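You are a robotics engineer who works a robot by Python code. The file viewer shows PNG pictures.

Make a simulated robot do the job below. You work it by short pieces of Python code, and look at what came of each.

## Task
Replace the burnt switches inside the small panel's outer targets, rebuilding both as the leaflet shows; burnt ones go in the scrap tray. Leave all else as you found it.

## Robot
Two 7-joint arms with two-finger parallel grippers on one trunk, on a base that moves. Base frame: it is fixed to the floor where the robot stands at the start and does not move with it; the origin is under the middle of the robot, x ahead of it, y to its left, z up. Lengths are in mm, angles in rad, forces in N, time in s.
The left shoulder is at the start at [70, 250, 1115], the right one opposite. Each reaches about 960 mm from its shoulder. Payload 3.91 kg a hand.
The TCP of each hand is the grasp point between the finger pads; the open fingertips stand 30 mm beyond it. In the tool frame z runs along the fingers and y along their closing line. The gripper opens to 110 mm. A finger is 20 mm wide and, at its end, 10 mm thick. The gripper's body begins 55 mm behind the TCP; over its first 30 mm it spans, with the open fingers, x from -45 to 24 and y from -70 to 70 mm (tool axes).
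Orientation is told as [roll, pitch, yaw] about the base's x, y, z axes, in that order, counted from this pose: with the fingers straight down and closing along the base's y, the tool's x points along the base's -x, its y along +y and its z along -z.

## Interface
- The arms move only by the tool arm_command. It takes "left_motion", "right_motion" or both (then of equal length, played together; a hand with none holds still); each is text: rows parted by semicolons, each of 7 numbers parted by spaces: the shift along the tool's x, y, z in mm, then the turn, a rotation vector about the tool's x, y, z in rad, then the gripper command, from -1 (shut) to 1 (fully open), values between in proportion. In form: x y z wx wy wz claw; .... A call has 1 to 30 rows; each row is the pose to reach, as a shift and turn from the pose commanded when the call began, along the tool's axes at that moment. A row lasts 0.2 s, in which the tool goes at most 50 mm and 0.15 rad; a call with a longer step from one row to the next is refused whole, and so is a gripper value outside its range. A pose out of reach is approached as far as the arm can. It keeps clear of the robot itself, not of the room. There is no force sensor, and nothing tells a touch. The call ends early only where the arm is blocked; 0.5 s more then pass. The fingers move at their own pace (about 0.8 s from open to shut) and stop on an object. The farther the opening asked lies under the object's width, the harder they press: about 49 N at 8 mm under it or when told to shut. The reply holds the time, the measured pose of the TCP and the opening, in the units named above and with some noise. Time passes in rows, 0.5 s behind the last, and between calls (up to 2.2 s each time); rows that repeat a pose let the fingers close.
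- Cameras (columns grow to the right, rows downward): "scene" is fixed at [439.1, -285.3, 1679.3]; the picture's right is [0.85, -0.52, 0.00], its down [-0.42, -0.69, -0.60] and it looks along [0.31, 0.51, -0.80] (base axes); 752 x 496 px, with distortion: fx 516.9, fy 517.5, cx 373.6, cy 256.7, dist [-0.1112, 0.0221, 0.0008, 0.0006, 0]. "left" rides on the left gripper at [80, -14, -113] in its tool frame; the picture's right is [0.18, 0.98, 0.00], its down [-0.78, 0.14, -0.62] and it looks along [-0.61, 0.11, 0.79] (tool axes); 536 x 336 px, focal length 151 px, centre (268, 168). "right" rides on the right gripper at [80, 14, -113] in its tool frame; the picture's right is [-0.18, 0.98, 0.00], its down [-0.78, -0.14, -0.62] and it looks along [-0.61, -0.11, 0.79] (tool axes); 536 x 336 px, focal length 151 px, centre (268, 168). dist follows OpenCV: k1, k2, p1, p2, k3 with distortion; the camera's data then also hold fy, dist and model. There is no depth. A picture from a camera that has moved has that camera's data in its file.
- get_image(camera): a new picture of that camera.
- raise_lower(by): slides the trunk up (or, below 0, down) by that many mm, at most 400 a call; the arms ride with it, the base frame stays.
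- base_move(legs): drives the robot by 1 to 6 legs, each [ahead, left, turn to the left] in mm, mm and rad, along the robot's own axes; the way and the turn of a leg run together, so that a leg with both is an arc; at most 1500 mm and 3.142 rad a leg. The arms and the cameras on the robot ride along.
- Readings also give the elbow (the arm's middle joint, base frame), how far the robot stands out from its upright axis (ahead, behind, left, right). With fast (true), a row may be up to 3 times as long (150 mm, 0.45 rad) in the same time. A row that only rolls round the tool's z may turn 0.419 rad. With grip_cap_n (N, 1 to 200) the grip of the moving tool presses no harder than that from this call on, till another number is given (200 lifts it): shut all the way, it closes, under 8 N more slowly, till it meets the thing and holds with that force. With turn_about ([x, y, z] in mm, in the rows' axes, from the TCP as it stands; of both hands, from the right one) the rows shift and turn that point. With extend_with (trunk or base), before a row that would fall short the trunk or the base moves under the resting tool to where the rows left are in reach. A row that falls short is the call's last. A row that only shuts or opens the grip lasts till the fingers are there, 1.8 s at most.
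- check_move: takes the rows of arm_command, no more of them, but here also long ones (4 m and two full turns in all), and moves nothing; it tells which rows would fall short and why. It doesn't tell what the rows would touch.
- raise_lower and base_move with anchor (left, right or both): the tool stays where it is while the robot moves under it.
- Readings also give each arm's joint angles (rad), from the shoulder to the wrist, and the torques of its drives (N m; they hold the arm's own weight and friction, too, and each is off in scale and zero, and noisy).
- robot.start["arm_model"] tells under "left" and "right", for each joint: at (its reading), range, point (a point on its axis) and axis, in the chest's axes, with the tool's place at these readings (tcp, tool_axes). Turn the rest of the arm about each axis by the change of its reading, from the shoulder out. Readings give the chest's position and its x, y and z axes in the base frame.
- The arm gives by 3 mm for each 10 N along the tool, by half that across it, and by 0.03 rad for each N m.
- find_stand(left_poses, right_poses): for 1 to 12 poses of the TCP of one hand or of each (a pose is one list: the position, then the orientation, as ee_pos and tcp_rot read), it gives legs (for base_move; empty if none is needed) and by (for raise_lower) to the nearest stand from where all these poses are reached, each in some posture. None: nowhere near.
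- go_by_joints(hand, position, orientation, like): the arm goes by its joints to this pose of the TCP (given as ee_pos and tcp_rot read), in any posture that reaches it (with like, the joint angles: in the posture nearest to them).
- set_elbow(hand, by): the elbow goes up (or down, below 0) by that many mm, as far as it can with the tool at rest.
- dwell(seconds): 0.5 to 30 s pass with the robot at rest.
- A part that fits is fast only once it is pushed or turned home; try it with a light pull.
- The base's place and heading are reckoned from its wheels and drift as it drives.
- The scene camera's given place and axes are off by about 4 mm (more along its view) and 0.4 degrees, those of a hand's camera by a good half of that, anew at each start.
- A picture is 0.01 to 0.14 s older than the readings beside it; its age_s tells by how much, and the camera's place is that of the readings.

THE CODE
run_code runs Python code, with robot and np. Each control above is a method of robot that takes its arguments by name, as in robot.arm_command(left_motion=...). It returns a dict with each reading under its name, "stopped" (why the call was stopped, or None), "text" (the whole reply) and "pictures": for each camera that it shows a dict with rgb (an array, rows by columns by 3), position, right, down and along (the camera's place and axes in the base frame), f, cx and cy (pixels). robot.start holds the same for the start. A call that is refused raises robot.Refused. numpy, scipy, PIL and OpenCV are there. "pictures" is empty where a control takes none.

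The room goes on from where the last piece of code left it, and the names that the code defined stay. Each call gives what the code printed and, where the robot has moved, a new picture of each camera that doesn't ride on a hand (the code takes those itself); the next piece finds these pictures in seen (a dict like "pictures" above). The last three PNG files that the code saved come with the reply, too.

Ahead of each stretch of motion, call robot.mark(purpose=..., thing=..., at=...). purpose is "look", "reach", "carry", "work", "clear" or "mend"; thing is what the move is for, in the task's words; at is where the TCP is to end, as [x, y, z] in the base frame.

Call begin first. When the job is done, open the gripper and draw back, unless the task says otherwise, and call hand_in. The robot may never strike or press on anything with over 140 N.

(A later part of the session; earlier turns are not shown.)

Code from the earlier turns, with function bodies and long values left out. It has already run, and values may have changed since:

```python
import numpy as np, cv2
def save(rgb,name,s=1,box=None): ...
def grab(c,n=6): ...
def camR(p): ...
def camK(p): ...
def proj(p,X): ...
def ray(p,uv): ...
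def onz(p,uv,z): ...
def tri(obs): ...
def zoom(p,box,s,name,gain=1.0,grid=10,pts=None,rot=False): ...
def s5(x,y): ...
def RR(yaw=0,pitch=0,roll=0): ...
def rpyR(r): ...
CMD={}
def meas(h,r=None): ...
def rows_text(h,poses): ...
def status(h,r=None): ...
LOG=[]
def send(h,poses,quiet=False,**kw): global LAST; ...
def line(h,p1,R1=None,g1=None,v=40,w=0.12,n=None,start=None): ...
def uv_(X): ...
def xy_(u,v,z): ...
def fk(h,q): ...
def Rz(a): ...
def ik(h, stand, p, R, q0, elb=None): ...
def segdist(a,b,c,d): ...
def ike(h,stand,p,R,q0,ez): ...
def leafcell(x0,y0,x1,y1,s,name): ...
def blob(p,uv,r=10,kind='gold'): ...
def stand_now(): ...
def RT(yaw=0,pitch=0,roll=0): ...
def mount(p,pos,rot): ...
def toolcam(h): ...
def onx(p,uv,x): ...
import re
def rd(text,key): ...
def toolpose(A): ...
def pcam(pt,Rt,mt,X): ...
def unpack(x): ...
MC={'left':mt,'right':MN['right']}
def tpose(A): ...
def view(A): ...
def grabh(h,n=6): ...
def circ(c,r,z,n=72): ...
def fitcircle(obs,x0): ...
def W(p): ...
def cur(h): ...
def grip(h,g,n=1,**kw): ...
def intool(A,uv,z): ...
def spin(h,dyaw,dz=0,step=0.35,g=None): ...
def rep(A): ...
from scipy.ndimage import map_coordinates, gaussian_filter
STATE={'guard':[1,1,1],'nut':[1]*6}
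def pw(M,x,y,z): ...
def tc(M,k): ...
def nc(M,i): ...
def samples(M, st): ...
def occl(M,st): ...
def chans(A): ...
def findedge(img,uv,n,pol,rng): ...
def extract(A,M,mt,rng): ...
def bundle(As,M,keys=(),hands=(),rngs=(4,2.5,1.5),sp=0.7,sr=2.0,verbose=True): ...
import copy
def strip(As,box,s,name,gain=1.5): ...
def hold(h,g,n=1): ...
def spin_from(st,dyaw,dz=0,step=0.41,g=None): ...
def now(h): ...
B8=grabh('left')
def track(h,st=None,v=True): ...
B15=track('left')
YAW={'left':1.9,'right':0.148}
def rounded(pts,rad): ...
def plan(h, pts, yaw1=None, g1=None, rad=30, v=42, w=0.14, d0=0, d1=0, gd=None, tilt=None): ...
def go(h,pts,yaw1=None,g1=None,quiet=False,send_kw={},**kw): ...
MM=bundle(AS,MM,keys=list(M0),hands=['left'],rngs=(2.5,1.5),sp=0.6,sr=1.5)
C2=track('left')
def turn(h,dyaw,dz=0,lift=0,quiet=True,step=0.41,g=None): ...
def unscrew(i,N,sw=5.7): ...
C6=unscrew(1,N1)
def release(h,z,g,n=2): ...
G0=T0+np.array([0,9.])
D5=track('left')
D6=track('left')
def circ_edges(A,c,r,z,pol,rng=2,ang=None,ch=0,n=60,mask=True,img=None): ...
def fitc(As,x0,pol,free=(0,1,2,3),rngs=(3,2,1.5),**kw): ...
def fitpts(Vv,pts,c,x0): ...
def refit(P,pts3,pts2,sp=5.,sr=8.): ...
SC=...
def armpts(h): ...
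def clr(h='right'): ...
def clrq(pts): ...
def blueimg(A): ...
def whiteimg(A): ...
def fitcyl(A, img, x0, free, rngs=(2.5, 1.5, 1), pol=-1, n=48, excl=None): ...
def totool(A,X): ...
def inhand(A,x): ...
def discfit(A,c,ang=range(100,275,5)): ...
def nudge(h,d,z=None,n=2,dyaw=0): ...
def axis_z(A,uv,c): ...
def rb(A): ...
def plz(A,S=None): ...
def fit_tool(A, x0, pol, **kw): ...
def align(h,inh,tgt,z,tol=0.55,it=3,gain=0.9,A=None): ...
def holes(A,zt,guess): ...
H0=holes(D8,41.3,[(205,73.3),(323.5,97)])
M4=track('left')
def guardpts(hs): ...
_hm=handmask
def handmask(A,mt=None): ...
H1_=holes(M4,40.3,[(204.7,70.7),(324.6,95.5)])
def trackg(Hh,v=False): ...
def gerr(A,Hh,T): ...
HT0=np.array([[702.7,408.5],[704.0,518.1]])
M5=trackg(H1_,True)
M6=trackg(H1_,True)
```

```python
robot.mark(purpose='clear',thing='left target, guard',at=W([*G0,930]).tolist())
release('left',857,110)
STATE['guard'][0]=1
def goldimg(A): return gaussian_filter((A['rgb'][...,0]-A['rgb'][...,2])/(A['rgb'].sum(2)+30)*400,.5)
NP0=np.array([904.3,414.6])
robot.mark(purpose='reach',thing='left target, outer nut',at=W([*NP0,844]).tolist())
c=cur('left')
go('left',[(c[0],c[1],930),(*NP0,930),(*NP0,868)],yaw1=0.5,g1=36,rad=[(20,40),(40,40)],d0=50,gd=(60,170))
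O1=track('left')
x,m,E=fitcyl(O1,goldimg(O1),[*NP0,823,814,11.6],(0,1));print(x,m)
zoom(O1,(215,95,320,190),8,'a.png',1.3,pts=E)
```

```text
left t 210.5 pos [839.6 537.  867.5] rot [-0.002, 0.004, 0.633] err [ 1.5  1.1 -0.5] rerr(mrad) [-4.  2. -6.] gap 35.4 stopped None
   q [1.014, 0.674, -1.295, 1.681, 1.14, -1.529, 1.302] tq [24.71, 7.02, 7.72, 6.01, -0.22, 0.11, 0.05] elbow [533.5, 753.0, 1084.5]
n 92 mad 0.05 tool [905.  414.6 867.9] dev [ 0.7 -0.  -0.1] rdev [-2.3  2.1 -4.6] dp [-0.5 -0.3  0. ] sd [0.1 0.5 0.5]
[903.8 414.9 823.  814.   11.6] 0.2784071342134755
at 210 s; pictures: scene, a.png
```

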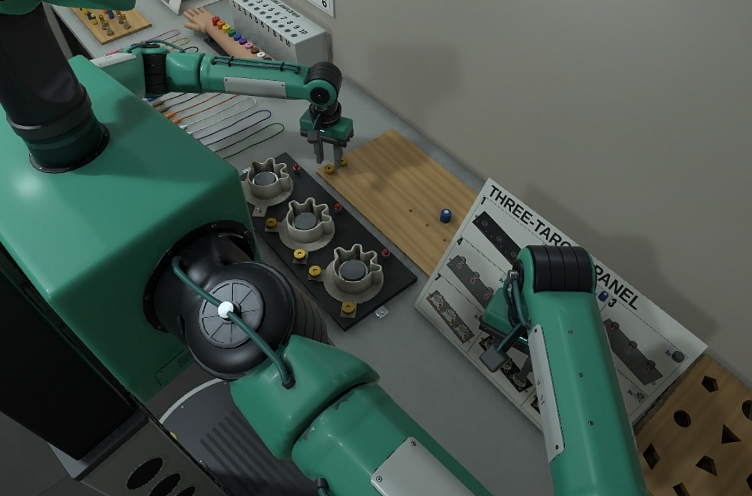

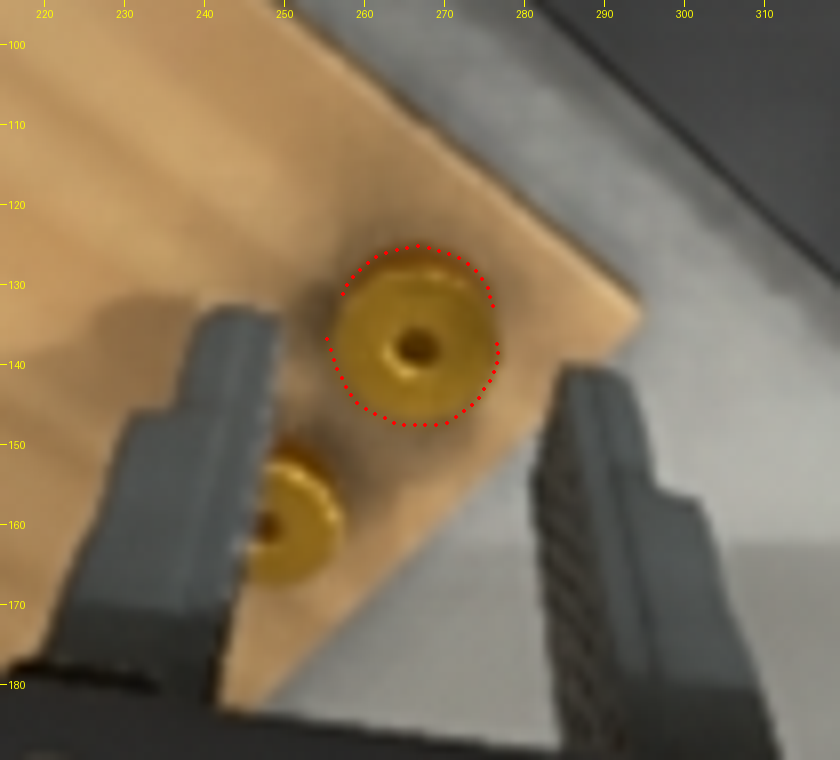

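```python
e=x[:2]-tpose(O1)[0][:2]
nudge('left',e*0.7,843.3,n=4)
O2=track('left')
x2,m,E=fitcyl(O2,goldimg(O2),[*x[:2],823,814,11.6],(0,1));print(x2,m,totool(O2,x2[:3]))
grip('left',0,quiet=True)
O3=track('left')
def nut_inhand(A,zt,g=(0,0)):
    p,R=tpose(A);X=p+R@np.array([g[0],g[1],zt]);yv=R[:2,1]
    x,m,E=fitcyl(A,goldimg(A),[X[0],X[1],X[2],X[2]-9,11.6],(0,1),excl=lambda d:np.abs(d@yv)<0.8)
    return totool(A,x[:3]),m,E
NZ=tpose(O3)[0][2]-823.0
np.set_printoptions(precision=2)
print(NZ,nut_inhand(O3,NZ)[:2])
print('B15',nut_inhand(B15,19.2)[:2],inhand(B15,nut_inhand(B15,19.2)[0]),'C6',nut_inhand(C6,18.5)[:2],inhand(C6,nut_inhand(C6,18.5)[0]))
np.set_printoptions(precision=1)
N0=nc(MM,0)
robot.mark(purpose='carry',thing='left target, outer nut',at=W([*N0,857]).tolist())
c=cur('left')
go('left',[(c[0],c[1],925),(*N0,925),(*N0,869)],yaw1=1.9,rad=[(45,40),(30,40)],d0=25,d1=20)
STATE['nut'][0]=2
O4=track('left')
NI=nut_inhand(O4,NZ);print(NI[:2],inhand(O4,NI[0]+[0,0,14.5]))
strip([O3,B15,O4],(235,115,300,175),8,'a.png',1.2)
```

```text
n 90 mad 0.06 tool [903.5 413.5 842.9] dev [ 0.  -1.3 -0.4] rdev [-1.   2.4  1.6] dp [-1.4 -0.4 -0.5] sd [0.1 0.6 0.5]
[904.1 415.1 823.  814.   11.6] 0.30913657674889805 [-1.4  1.1 19.9]
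n 89 mad 0.07 tool [903.7 413.7 843.1] dev [ 0.3 -1.1 -0.1] rdev [-0.8  3.1  3.6] dp [-1.4 -0.3 -0.4] sd [0.1 0.6 0.5]
20.152414735900834 (array([-1.11,  0.35, 20.15]), np.float64(0.4035381588659046))
B15 (array([ 0.11,  0.06, 19.2 ]), np.float64(0.23207758554057012)) [702.41 517.84 840.94] C6 (array([ 0.53,  0.8 , 18.5 ]), np.float64(0.623550276606295)) [700.81 406.58 840.51]
left t 215.3 pos [624. 610. 871.] rot [0.003, 0.0, 2.035] err [0.2 0.2 2. ] rerr(mrad) [-1.3  2.7 -4. ] gap 0.0 stopped None
   q [0.661, 1.206, -1.133, 2.218, 1.077, -1.415, 2.73] tq [12.68, 17.21, 6.55, 7.11, -0.11, 0.2, 0.02] elbow [330.9, 829.9, 1127.1]
n 86 mad 0.18 tool [701.6 518.2 871.7] dev [-0.6  0.6  2.7] rdev [-1.1  0.9 -6. ] dp [-0.4 -0.1  0.8] sd [0.2 0.2 0.2]
Traceback (most recent call last):
  File "code92", line 23, in <module>
    NI=nut_inhand(O4,NZ);print(NI[:2],inhand(O4,NI[0]+[0,0,14.5]))
  File "code92", line 10, in nut_inhand
    x,m,E=fitcyl(A,goldimg(A),[X[0],X[1],X[2],X[2]-9,11.6],(0,1),excl=lambda d:np.abs(d@yv)<0.8)
          ~~~~~~^^^^^^^^^^^^^^^^^^^^^^^^^^^^^^^^^^^^^^^^^^^^^^^^^^^^^^^^^^^^^^^^^^^^^^^^^^^^^^^^
  File "code66", line 15, in fitcyl
    s=least_squares(f,x0[free],loss='cauchy',f_scale=0.3*rng);x0[free]=s.x
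  File "code66", line 14, in f
    return np.concatenate([np.linalg.norm(onz(Vv,E,z)[:,:2]-x[:2],axis=1)-x[4] for E,z in((Et,x[2]),(Eb,x[3])) if len(E)])
           ~~~~~~~~~~~~~~^^^^^^^^^^^^^^^^^^^^^^^^^^^^^^^^^^^^^^^^^^^^^^^^^^^^^^^^^^^^^^^^^^^^^^^^^^^^^^^^^^^^^^^^^^^^^^^^^
ValueError: need at least one array to concatenate
at 215 s; pictures: scene
```

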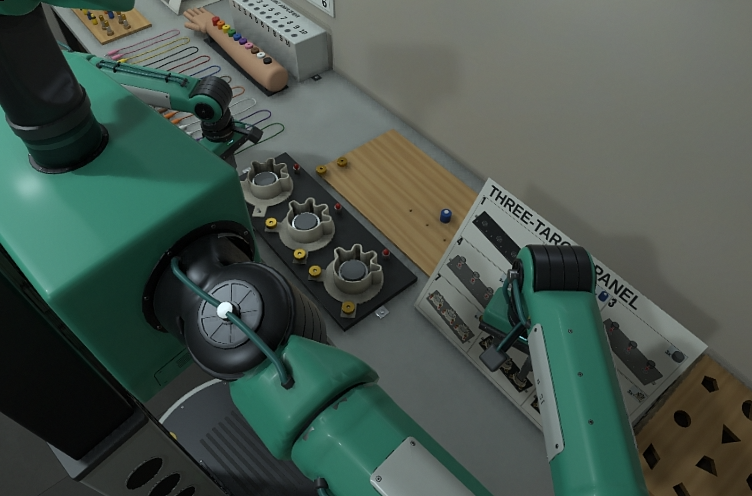

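```python
STATE['nut'][0]=0
print(O2['gap'],O3['gap'],[ (re.search(r'time_s: ([\d.]+)',t).group(1),re.search(r'left_finger_gap: ([\d.]+)',t).group(1)) for t in LOG[-5:]])
strip([O2,O3,C2],(235,115,300,175),8,'a.png',1.2)
Sx=grab('scene',10);zoom(Sx,(300,145,365,195),16,'b.png',1.5)
```

```text
35.4 23.6 [('208.2', '110.1'), ('210.5', '35.4'), ('211.7', '35.4'), ('212.2', '23.6'), ('215.3', '0.0')]
at 215 s; pictures: a.png, b.png
```

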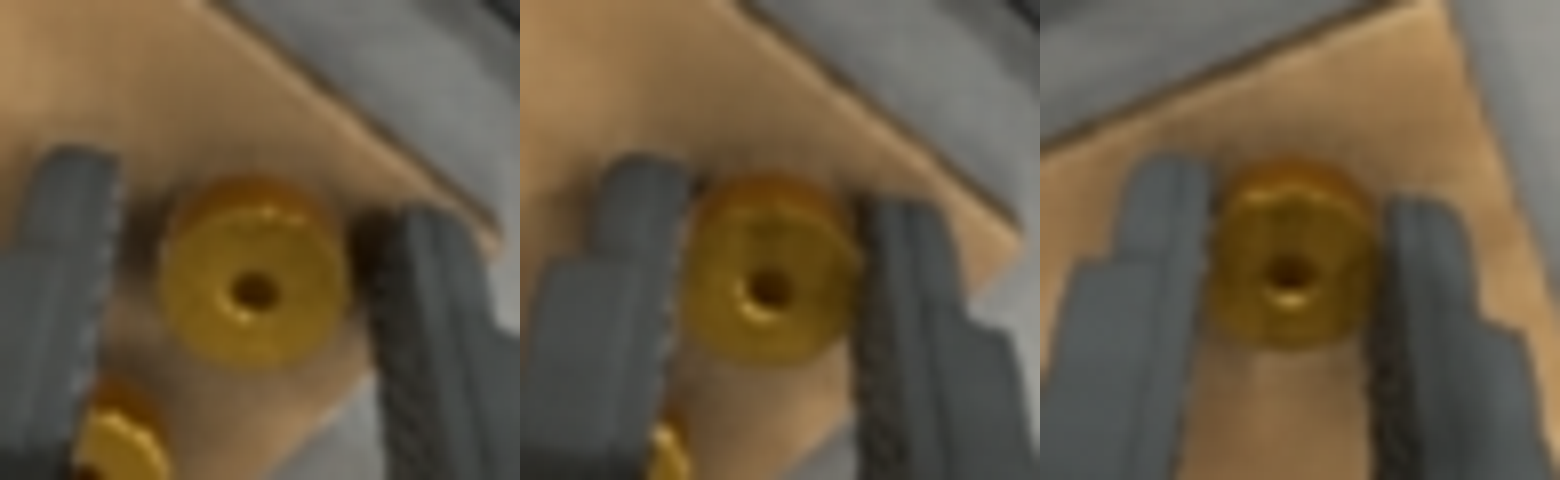

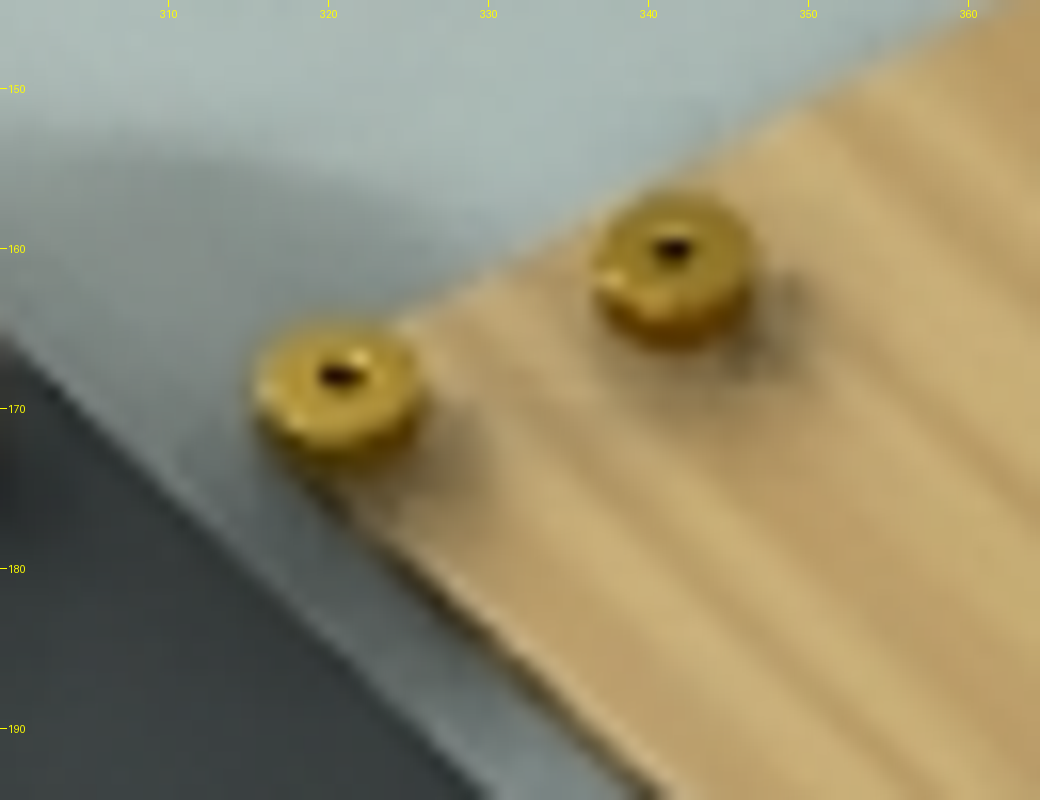

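```python
a_=onz(SC,[(320.7,167.9),(341.5,160.0)],823);print(a_)
NP0=a_[0,:2]+(np.array([944.8,415.3])-a_[1,:2]);print(NP0)
robot.mark(purpose='mend',thing='left target, outer nut',at=W([*NP0,841]).tolist())
c=cur('left')
go('left',[(c[0],c[1],925),(*NP0,925),(*NP0,866)],yaw1=0.6,g1=38,rad=[(30,40),(40,40)],d0=20,d1=10,gd=(40,150))
O5=track('left')
x,m,E=fitcyl(O5,goldimg(O5),[*NP0,823,814,11.6],(0,1),rngs=(4,2,1.5,1));print(x,m)
zoom(O5,(215,95,320,190),8,'a.png',1.3,pts=E)
```

```text
[[889.1 427.2 823. ]
 [944.4 417.4 823. ]]
[889.5 425. ]
left t 218.2 pos [823.2 542.9 866.1] rot [0.005, 0.003, 0.735] err [ 1.2 -1.3  0.1] rerr(mrad) [ 1.7  5.6 -4. ] gap 38.0 stopped None
   q [0.988, 0.707, -1.279, 1.728, 1.127, -1.538, 1.412] tq [24.33, 7.32, 7.83, 6.16, -0.16, 0.11, 0.02] elbow [522.8, 760.4, 1079.7]
n 96 mad 0.08 tool [889.8 423.  866. ] dev [ 0.3 -2.  -0. ] rdev [ 3.3  6.3 -3. ] dp [-0.5 -0.4  0.6] sd [0.1 0.5 0.5]
[889.5 425.4 823.  814.   11.6] 0.3509061225467125
at 218 s; pictures: scene, a.png
```

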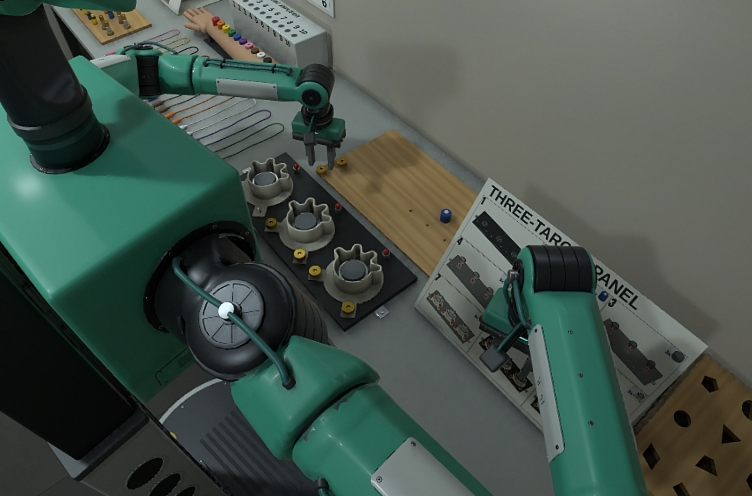

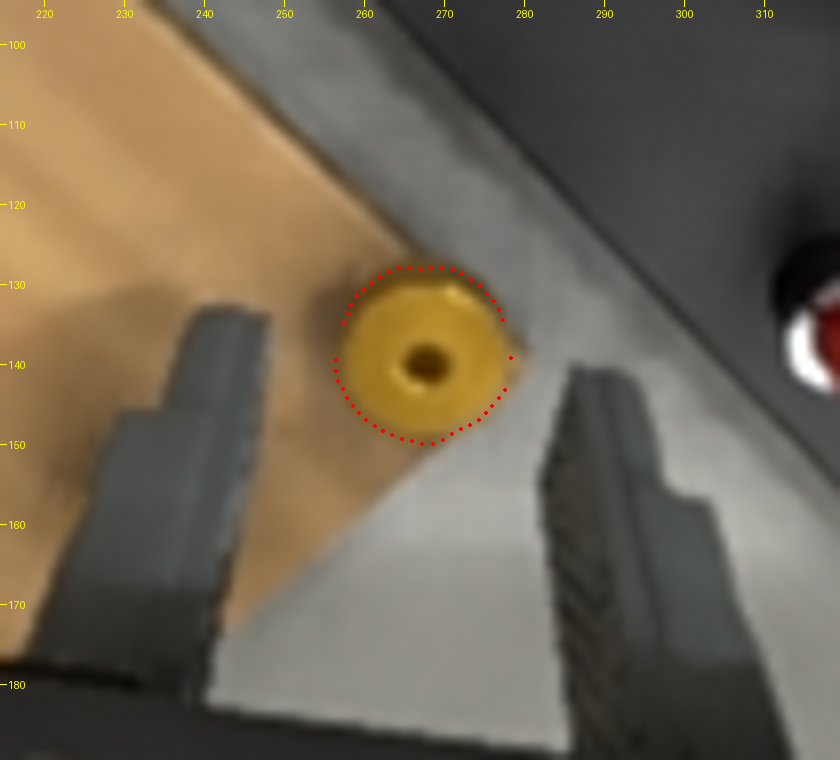

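```python
e=x[:2]-tpose(O5)[0][:2]
nudge('left',e*0.75,841,n=4)
O6=track('left')
grip('left',0,n=2)
O7=track('left')
NZ=tpose(O7)[0][2]-823.0;print(NZ,nut_inhand(O7,NZ)[:2])
robot.mark(purpose='carry',thing='left target, outer nut',at=W([*N0,857]).tolist())
go('left',[(*cur('left')[:2],860)],v=14)
O8=grabh('left')
strip([O6,O7,O8],(235,115,300,175),8,'a.png',1.2)
```

```text
n 88 mad 0.08 tool [888.8 424.7 842.5] dev [-0.5 -2.1  1.5] rdev [ 4.9  3.8 -0.4] dp [-0.3 -0.6  0.4] sd [0.1 0.5 0.4]
left t 220.2 pos [822.3 543.9 842.2] rot [0.001, 0.001, 0.736] err [ 0.7 -2.   1.2] rerr(mrad) [ 0.1  1.4 -3. ] gap 22.1 stopped None
   q [0.967, 0.705, -1.306, 1.7, 1.107, -1.489, 1.403] tq [25.22, 7.02, 7.79, 5.87, 0.04, 0.19, -0.01] elbow [519.6, 756.3, 1074.3]
n 91 mad 0.08 tool [888.5 424.6 842.1] dev [-0.8 -2.2  1.1] rdev [ 1.7  1.9 -0.8] dp [-0.9 -0.2  0.5] sd [0.1 0.5 0.5]
19.06180956760454 (array([-0.4,  0.1, 19.1]), np.float64(0.2327230223558514))
left t 221.0 pos [822.3 546.4 861.3] rot [-0.001, 0.0, 0.736] err [0.7 0.5 1.3] rerr(mrad) [-0.7 -0.7 -3. ] gap 22.1 stopped None
   q [0.988, 0.716, -1.288, 1.724, 1.126, -1.518, 1.407] tq [25.02, 7.46, 7.77, 5.45, 0.06, 0.03, -0.02] elbow [519.1, 762.5, 1079.9]
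at 221 s; pictures: scene, a.png
```

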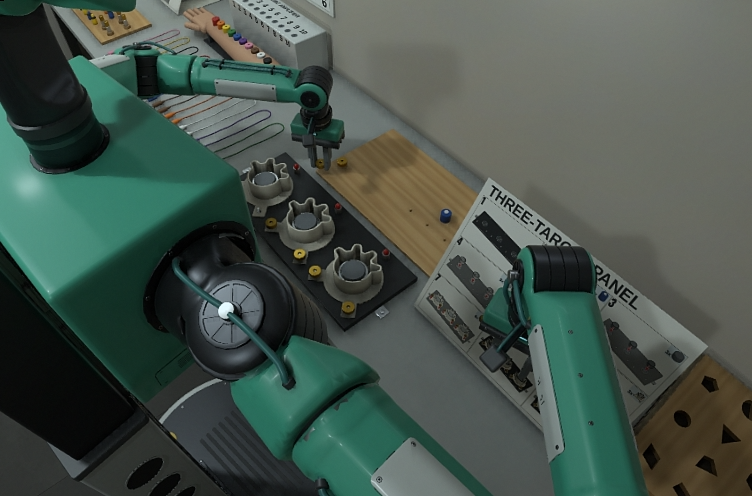

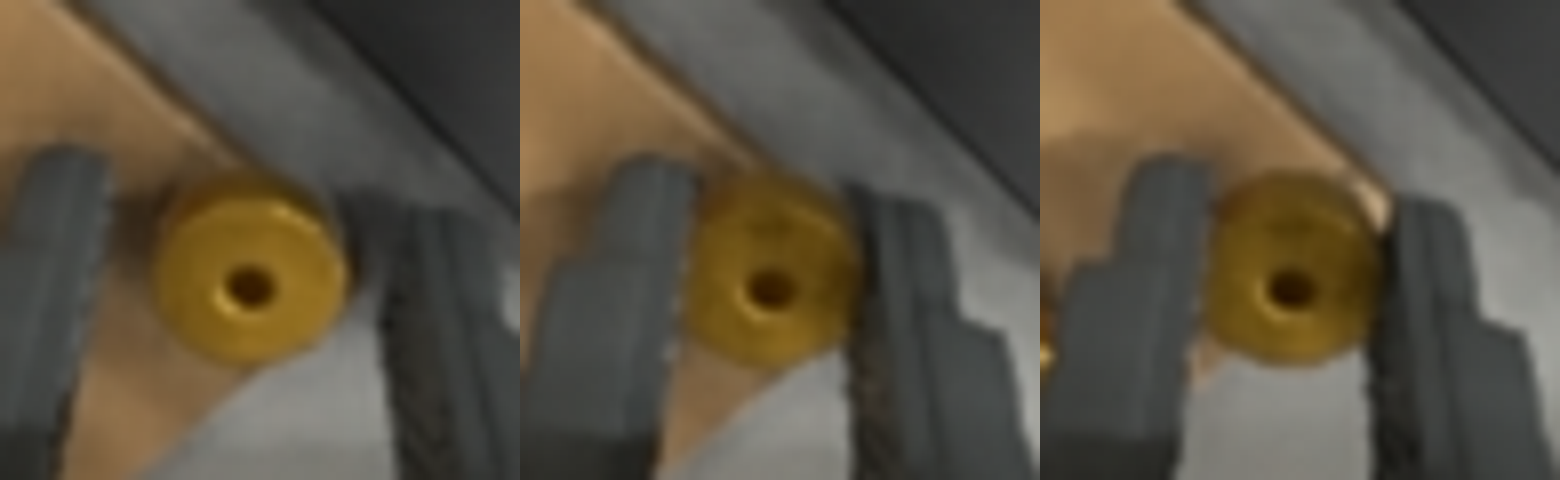

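```python
c=cur('left')
go('left',[(c[0],c[1],915),(*N0,915),(*N0,869)],yaw1=1.9,rad=[(25,40),(22,30)],d0=20,d1=20,v=35)
STATE['nut'][0]=2
O9=track('left')
NI=nut_inhand(O9,NZ);print(NI[:2],inhand(O9,NI[0]+[0,0,14.5]))
strip([O8,B15,O9],(235,115,300,175),8,'a.png',1.2)
```

```text
left t 224.0 pos [625.2 611.1 867.6] rot [0.0, -0.004, 2.037] err [ 1.4  1.3 -1.4] rerr(mrad) [ 3.6  1.8 -2. ] gap 22.1 stopped None
   q [0.674, 1.203, -1.155, 2.213, 1.065, -1.408, 2.737] tq [13.36, 17.04, 6.55, 6.81, -0.13, 0.17, 0.0] elbow [333.7, 832.8, 1128.0]
n 79 mad 0.18 tool [702.3 517.9 869.2] dev [0.1 0.4 0.2] rdev [ 3.8  0.2 -4.9] dp [-0.9 -0.7  1.1] sd [0.2 0.2 0.2]
(array([-1.7,  0.4, 19.1]), np.float64(0.23177889600483326)) [701.4 519.5 835.6]
at 224 s; pictures: scene, a.png
```

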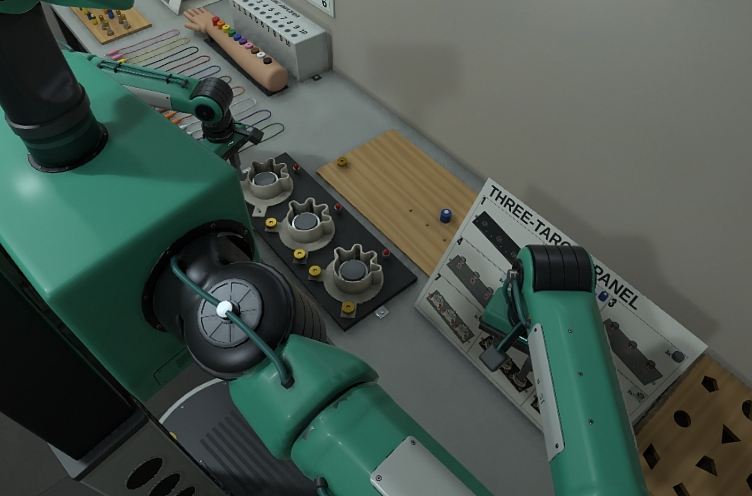

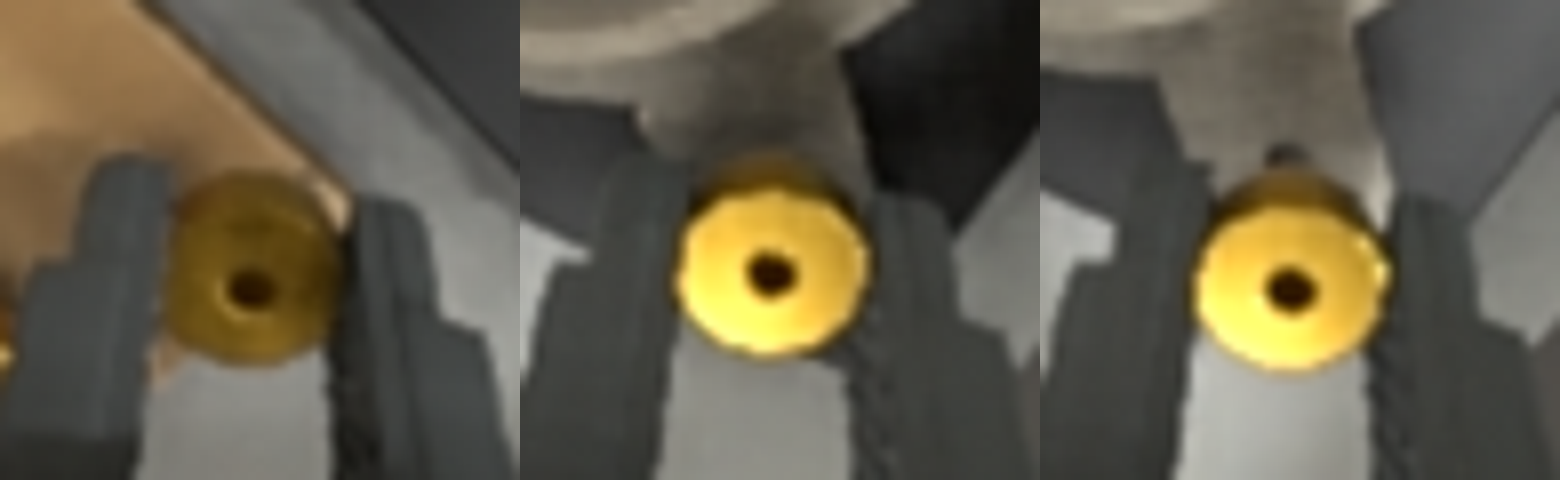

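```python
NIN=np.array([-1.7,0.3,NZ+14.5]);ST0=np.array([702.4,517.8])
e=ST0-inhand(O9,NIN)[:2]
nudge('left',e*0.65,866,n=2)
O10=track('left',v=False);e=ST0-inhand(O10,NIN)[:2];print(e,inhand(O10,NIN))
nudge('left',e*0.6,859,n=3)
O11=track('left');print(inhand(O11,NIN))
if inhand(O11,NIN)[2]<827:
    nudge('left',(0,0),853,n=3)
    O12=track('left');print(inhand(O12,NIN));status('left')
    strip([O10,O11,O12],(235,115,300,175),8,'a.png',1.2)
```

```text
[-0.2 -1. ] [702.6 518.8 834. ]
n 71 mad 0.15 tool [702.3 516.7 862.2] dev [-0.4  0.9  3.2] rdev [ 4.5 -2.5 -6.2] dp [-0.9 -0.8  1.5] sd [0.2 0.2 0.2]
[701.6 518.3 828.6]
at 226 s; pictures: scene
```

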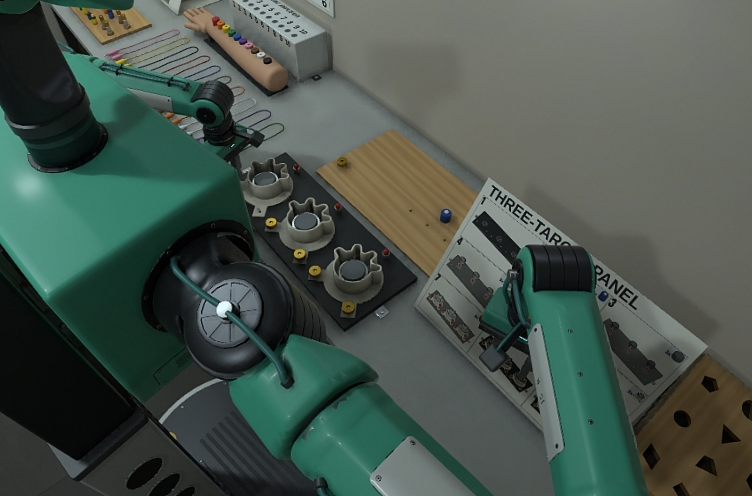

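```python
_samples=samples
def samples(M,st): return _samples(M,{'guard':[g==1 for g in st['guard']],'nut':st['nut']})
STATE['guard'][0]=2
for A in (O9,O10,O11): A['st']=copy.deepcopy(STATE)
B15b=dict(B15);B15b['st']=copy.deepcopy(STATE)
bundle([B15b,O9,O10,O11],MM)
print(inhand(B15b,np.array([0.1,0.06,33.7])),[inhand(A,NIN) for A in (O9,O10,O11)])
for t in LOG[-3:]: print(rd(t,'left_ee_pos'),rd(t,'left_joint torques').round(2).tolist())
strip([B15,O10,O11],(235,115,300,175),8,'a.png',1.2)
zoom(O11,(0,0,536,220),3,'b.png',1.3,pts=O11['ex']['E'])
```

```text
n 65 mad 0.06 tool [702.5 517.8 860.2] dev [0.6 0.3 1.4] rdev [2.7 2.9 8.3] dp [ 0.1 -0.3  0.1] sd [0.2 0.3 0.2]
n 50 mad 0.09 tool [703.7 518.5 867.7] dev [ 1.4  0.9 -1.3] rdev [ 4.   1.4 -2.7] dp [ 0.5 -0.2 -0.3] sd [0.2 0.3 0.3]
n 48 mad 0.07 tool [704.6 517.3 866.3] dev [1.7 1.  0.3] rdev [ 4.   0.3 -2.2] dp [ 1.  -0.2 -0.5] sd [0.2 0.3 0.3]
n 46 mad 0.12 tool [703.6 517.3 860.8] dev [0.9 1.5 1.7] rdev [ 4.6 -1.4 -4.3] dp [ 0.5 -0.2  0.1] sd [0.2 0.3 0.3]
[702.4 517.8 826.5] [array([702.8, 520.1, 834.1]), array([703.7, 519. , 832.8]), array([702.9, 518.9, 827.2])]
[625.2 611.1 867.6] [13.36, 17.04, 6.55, 6.81, -0.13, 0.17, 0.0]
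[626.2 609.9 867.1] [12.39, 16.2, 6.5, 6.38, -0.21, 0.28, -0.04]
[624.7 610.2 859.9] [11.63, 14.97, 5.66, 6.63, -0.01, 0.39, 0.06]
at 226 s; pictures: a.png, b.png
```

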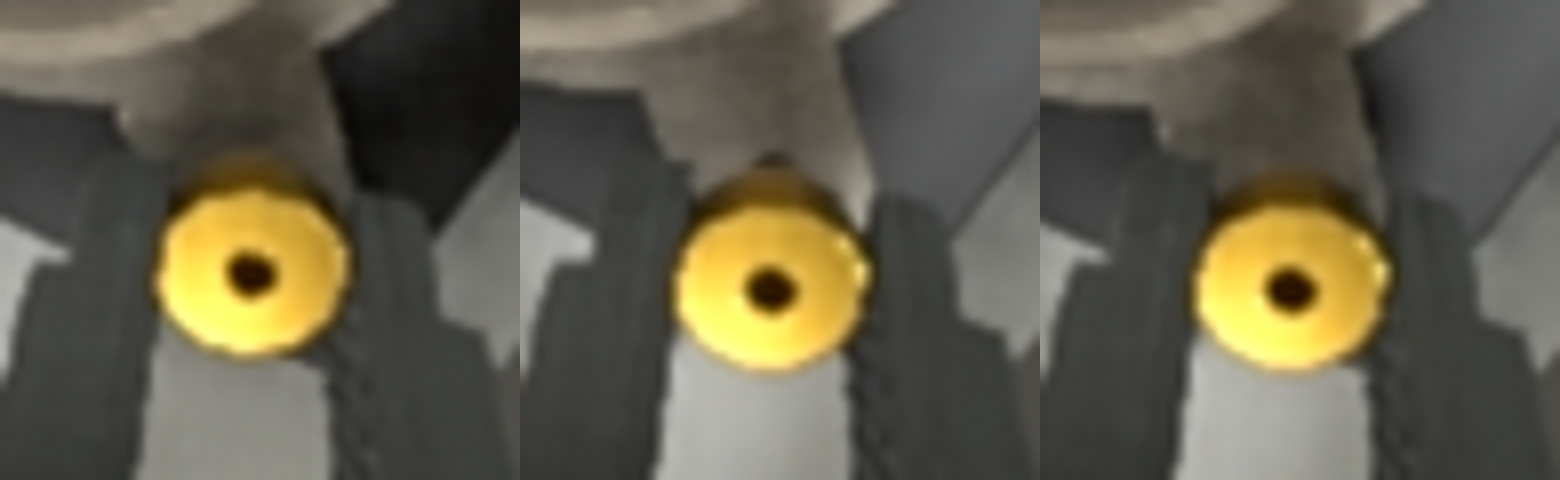

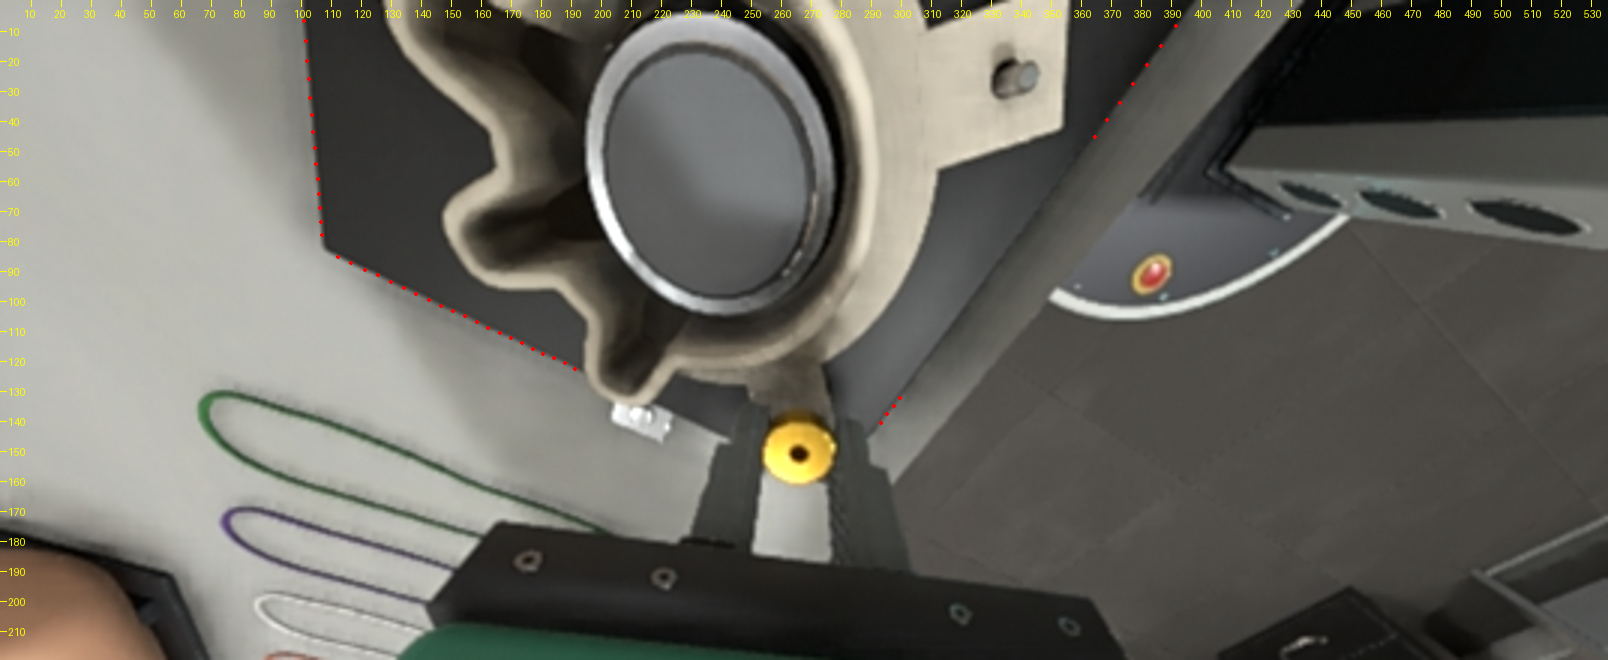

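```python
nudge('left',(-0.3,-0.8),854,n=3)
O12=track('left');print(inhand(O12,NIN));status('left')
strip([O11,O12],(235,115,300,175),8,'a.png',1.2)
```

```text
n 45 mad 0.11 tool [703.1 517.7 852.7] dev [ 0.7  2.7 -1.3] rdev [ 9.8  4.4 -1.9] dp [ 1.   0.4 -0.2] sd [0.2 0.3 0.3]
[702.2 519.5 819.2]
left t 226.4 pos [624.  609.5 852.7] rot [-0.001, -0.011, 2.037] err [-0.3  2.1 -1.3] rerr(mrad) [10.3  4.1 -2. ] gap 22.1 stopped None
   q [0.653, 1.182, -1.168, 2.19, 1.031, -1.398, 2.738] tq [13.22, 12.04, 5.84, 9.68, 1.21, 1.78, -0.01] elbow [333.9, 826.3, 1121.8]
at 226 s; pictures: scene, a.png
```

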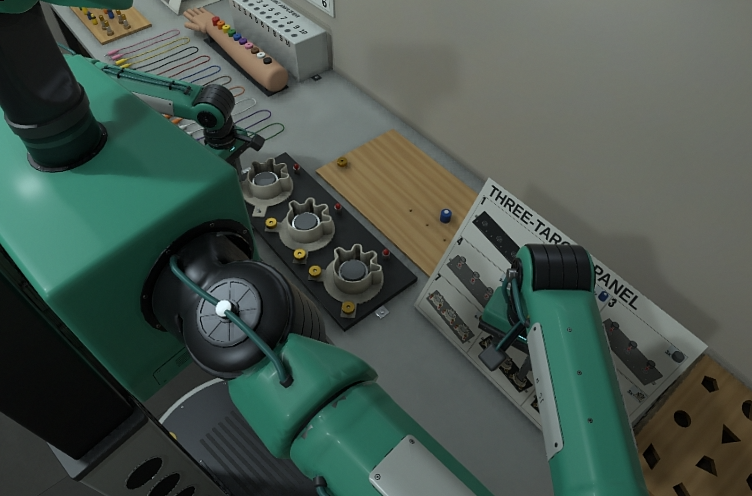

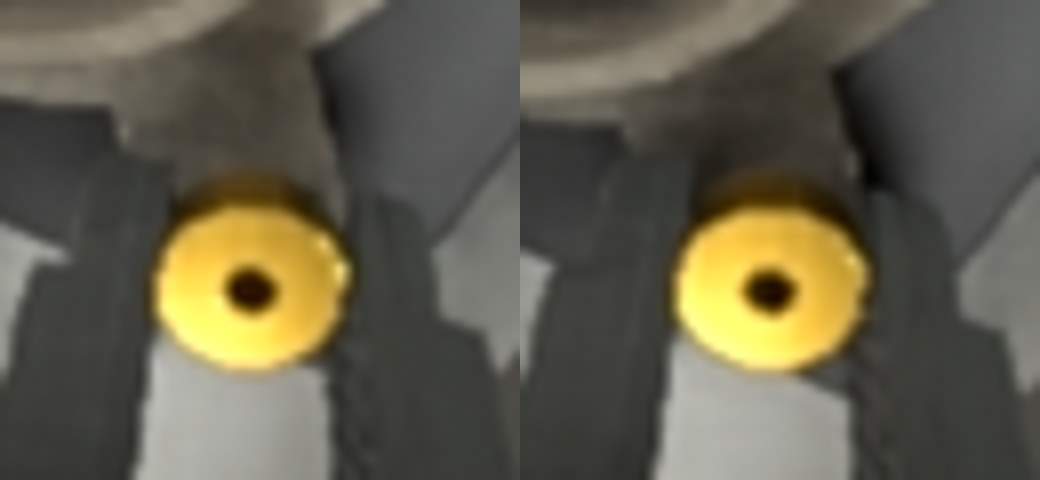

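```python
robot.mark(purpose='work',thing='left target, outer nut',at=W([*N0,851]).tolist())
nudge('left',(0.2,1.7),850.5,n=2)
O13=track('left');print(inhand(O13,NIN));status('left')
def screw(h,dyaw,dz,axis,step=0.41,quiet=False):
    # turn about a vertical axis through `axis` (table frame), sinking by dz
    p0=cur(h);Ra=CMD[h]['R'];n=max(1,int(np.ceil(abs(dyaw)/step)));ax=np.array([*axis,0.]);rows=[]
    for i in range(1,n+1):
        a=dyaw*i/n;p=ax+Rz(a)@(p0-ax)+np.array([0,0,dz*i/n]);rows.append((W(p),Rz(a)@Ra,CMD[h]['g']))
    r=send(h,rows,quiet=quiet);YAW[h]+=dyaw;return r
ax=cur('left')[:2]+(RR(YAW['left'])@np.array([-1.0,0,0]))[:2];print(ax)
screw('left',-2.8,-0.4,ax,step=0.3)
O14=track('left');print(inhand(O14,NIN))
strip([O13,O14,B8],(235,115,300,175),8,'a.png',1.2)
```

```text
n 45 mad 0.08 tool [703.2 517.8 852.6] dev [0.6 1.1 2.1] rdev [ 9.   4.7 -2.3] dp [ 1.1  0.4 -0.4] sd [0.2 0.3 0.3]
[702.2 519.6 819. ]
left t 227.0 pos [624.  609.5 852.7] rot [0.0, -0.01, 2.036] err [-0.2  0.4  2.2] rerr(mrad) [ 8.9  4.5 -3. ] gap 22.1 stopped None
   q [0.653, 1.183, -1.168, 2.187, 1.033, -1.396, 2.735] tq [9.93, 11.48, 5.04, 5.96, 0.16, 2.09, -0.05] elbow [333.9, 826.3, 1121.8]
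[702.3 517.6]
left t 229.4 pos [623.9 609.5 852.2] rot [0.003, -0.002, -0.758] err [ 0.8 -1.1  2.1] rerr(mrad) [ 0.8 -3.5  3. ] gap 22.1 stopped None
   q [0.876, 1.216, -1.428, 2.194, 1.066, -1.3, -0.012] tq [11.38, 12.63, 4.91, 6.97, 0.63, 0.5, 0.1] elbow [347.4, 834.5, 1150.6]
n 47 mad 0.32 tool [702.7 517.3 851.9] dev [ 1.1 -1.1  1.7] rdev [ 0.6 -3.2  7. ] dp [ 0.9 -0.2  0.2] sd [0.3 0.2 0.7]
[704.1 516.2 818.3]
at 229 s; pictures: scene, a.png
```

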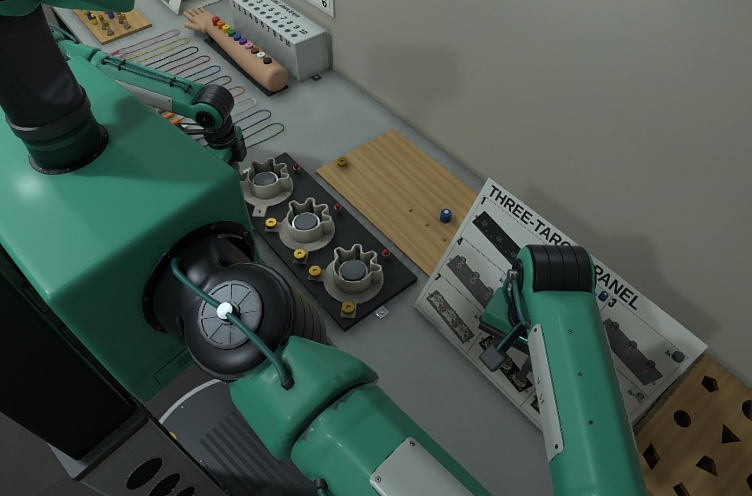

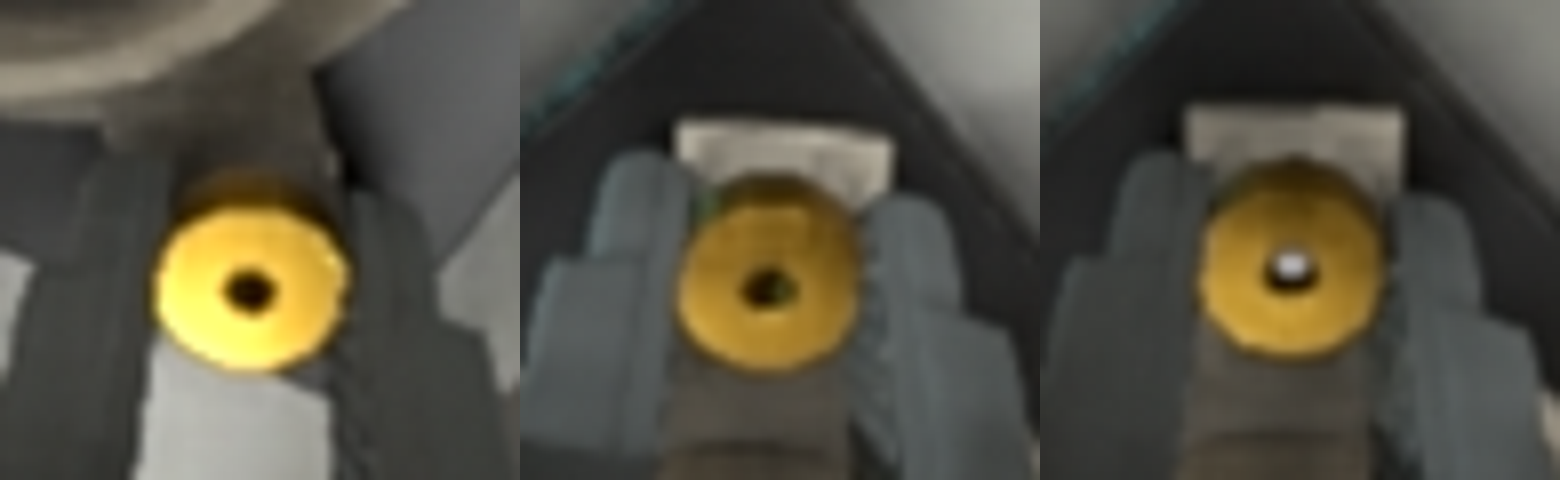

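```python
import inspect
status('left')
```

```text
left t 229.4 pos [623.9 609.5 852.2] rot [0.003, -0.002, -0.758] err [ 0.8 -1.1  2.1] rerr(mrad) [ 0.8 -3.5  3. ] gap 22.1 stopped None
   q [0.876, 1.216, -1.428, 2.194, 1.066, -1.3, -0.012] tq [11.38, 12.63, 4.91, 6.97, 0.63, 0.5, 0.1] elbow [347.4, 834.5, 1150.6]
at 229 s; pictures: none, as the robot has not moved
```

```python
robot.mark(purpose='work',thing='outer nut of the left target, screw on',at=W([*N0,850]).tolist())
A0=track('left');rep(A0)
print(cur('left'))
screw('left',-2.8,-0.3,cur('left')[:2])
A1=track('left');rep(A1)
print(nut_inhand(A1,19.0)[:2])
strip([A0,A1],(208,100,328,200),5,'a.png',1.5)
```

```text
n 47 mad 0.30 tool [702.7 517.3 851.9] dev [ 1.  -1.1  1.7] rdev [ 0.6 -3.1  7. ] dp [ 0.8 -0.2  0.2] sd [0.3 0.2 0.7]
   tool [701.9 517.5 851.6] dev [ 0.2 -0.9  1.5] rdev [ 0.6 -3.3  4.2]
[701.7 518.4 850.1]
left t 231.4 pos [624.  609.4 851.9] rot [0.002, 0.001, 2.715] err [ 0.9 -1.2  2.1] rerr(mrad) [-2.2 -0.1 -7.2] gap 22.1 stopped None
   q [1.077, 1.216, -1.663, 2.187, 1.089, -1.229, -2.793] tq [14.26, 13.04, 5.56, 4.02, -0.63, -0.82, -0.04] elbow [363.1, 840.4, 1174.1]
n 120 mad 0.09 tool [702.5 517.7 851.8] dev [ 0.8 -0.7  2. ] rdev [-2.  -0.  -5.2] dp [0.5 0.5 0.4] sd [0.2 0.1 0.2]
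   tool [701.9 517.2 851.5] dev [ 0.3 -1.2  1.7] rdev [-2.4  1.1 -6. ]
(array([-0.4, -0.3, 19. ]), np.float64(0.11912176071676761))
at 231 s; pictures: scene, a.png
```

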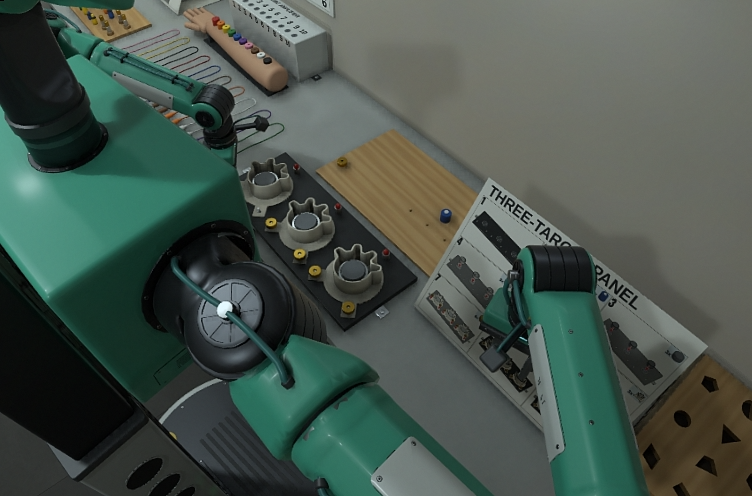

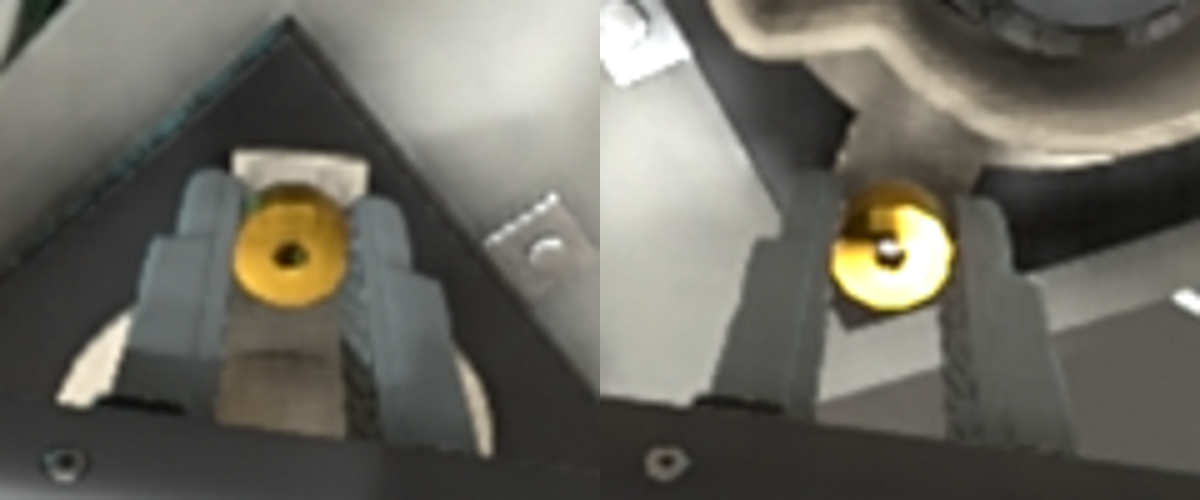

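```python
nudge('left',(0.3,0.6),855.0,n=1);status('left')
A2=track('left');rep(A2)
strip([A1,A2],(208,100,328,200),5,'a.png',1.2)
```

```text
left t 232.0 pos [624.  609.4 851.9] rot [0.002, 0.001, 2.715] err [ 0.7 -1.9 -3.1] rerr(mrad) [-2.2 -0.1 -7.2] gap 22.1 stopped None
   q [1.077, 1.218, -1.663, 2.19, 1.087, -1.23, -2.789] tq [16.66, 14.56, 7.57, 7.71, 0.49, -1.41, -0.04] elbow [363.4, 838.3, 1175.1]
n 119 mad 0.09 tool [702.4 517.7 851.8] dev [ 0.5 -1.3 -3.2] rdev [-2.9  0.1 -6.2] dp [0.5 0.6 0.4] sd [0.2 0.1 0.2]
   tool [701.9 517.2 851.5] dev [-0.  -1.9 -3.5] rdev [-2.7  1.  -6.2]
at 232 s; pictures: scene, a.png
```

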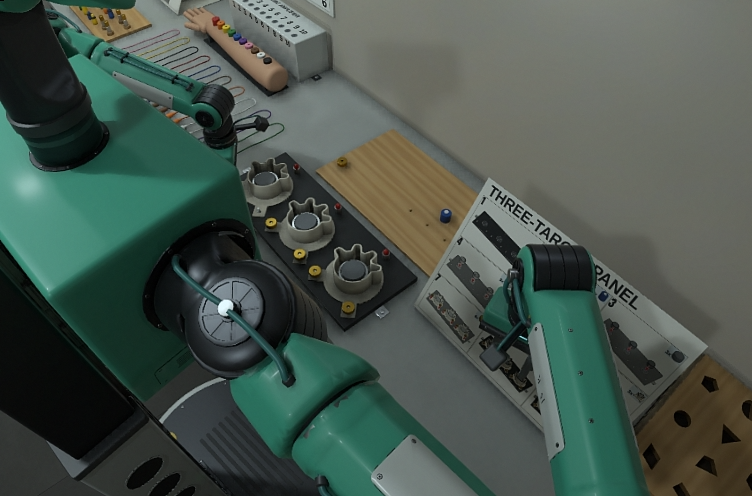

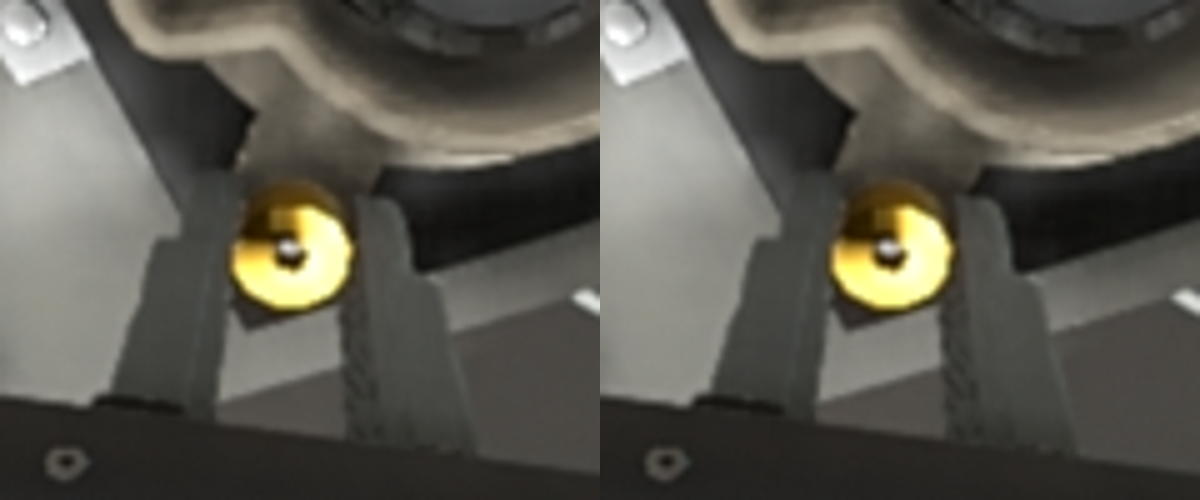

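```python
send('left',[(W([702.0,517.7,851.8]),CMD['left']['R'],0),(W([702.0,517.7,851.8]),CMD['left']['R'],32)],quiet=True)
turn('left',5.6,0)
A3=track('left');rep(A3)
grip('left',0,quiet=False)
A4=track('left');rep(A4)
screw('left',-5.6,-1.0,cur('left')[:2])
A5=track('left');rep(A5)
strip([A3,A4,A5],(208,100,328,200),4,'a.png',1.2)
```

```text
n 48 mad 0.08 tool [702.4 518.2 851.3] dev [ 0.4  0.5 -0.5] rdev [-1.6  1.3  8. ] dp [ 0.7  0.6 -0. ] sd [0.2 0.3 0.3]
   tool [701.6 517.6 851.3] dev [-0.4 -0.1 -0.5] rdev [-2.   2.1  6.9]
left t 236.6 pos [624.  610.1 851.7] rot [0.004, 0.002, 2.039] err [ 0.5  0.1 -0.1] rerr(mrad) [-3.6  2.7 -0. ] gap 22.3 stopped None
   q [0.661, 1.192, -1.178, 2.189, 1.045, -1.379, 2.733] tq [12.06, 17.34, 6.27, 7.81, 0.13, 0.13, 0.0] elbow [335.6, 824.8, 1123.9]
n 48 mad 0.08 tool [703.1 518.2 851.5] dev [ 1.1  0.5 -0.3] rdev [-2.1  2.3 -0. ] dp [ 1.1  0.  -0.2] sd [0.2 0.3 0.3]
   tool [702.  518.2 851.7] dev [-0.   0.5 -0.1] rdev [-2.   3.1 -0.1]
left t 239.9 pos [622.9 610.9 850.8] rot [0.0, -0.002, 2.719] err [-0.6  0.9  0. ] rerr(mrad) [ 0.8  1.8 -3.2] gap 22.2 stopped None
   q [1.096, 1.216, -1.677, 2.192, 1.098, -1.232, -2.786] tq [15.11, 11.57, 6.64, 4.61, -0.66, -0.44, 0.07] elbow [362.9, 841.8, 1172.8]
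n 114 mad 0.07 tool [702.5 517.7 851. ] dev [0.5 0.  0.2] rdev [-0.2  2.  -1.6] dp [ 1.  -0.5  0.4] sd [0.2 0.1 0.2]
   tool [701.5 518.2 850.6] dev [-0.5  0.5 -0.2] rdev [ 0.1  3.1 -2.7]
at 240 s; pictures: scene, a.png
```

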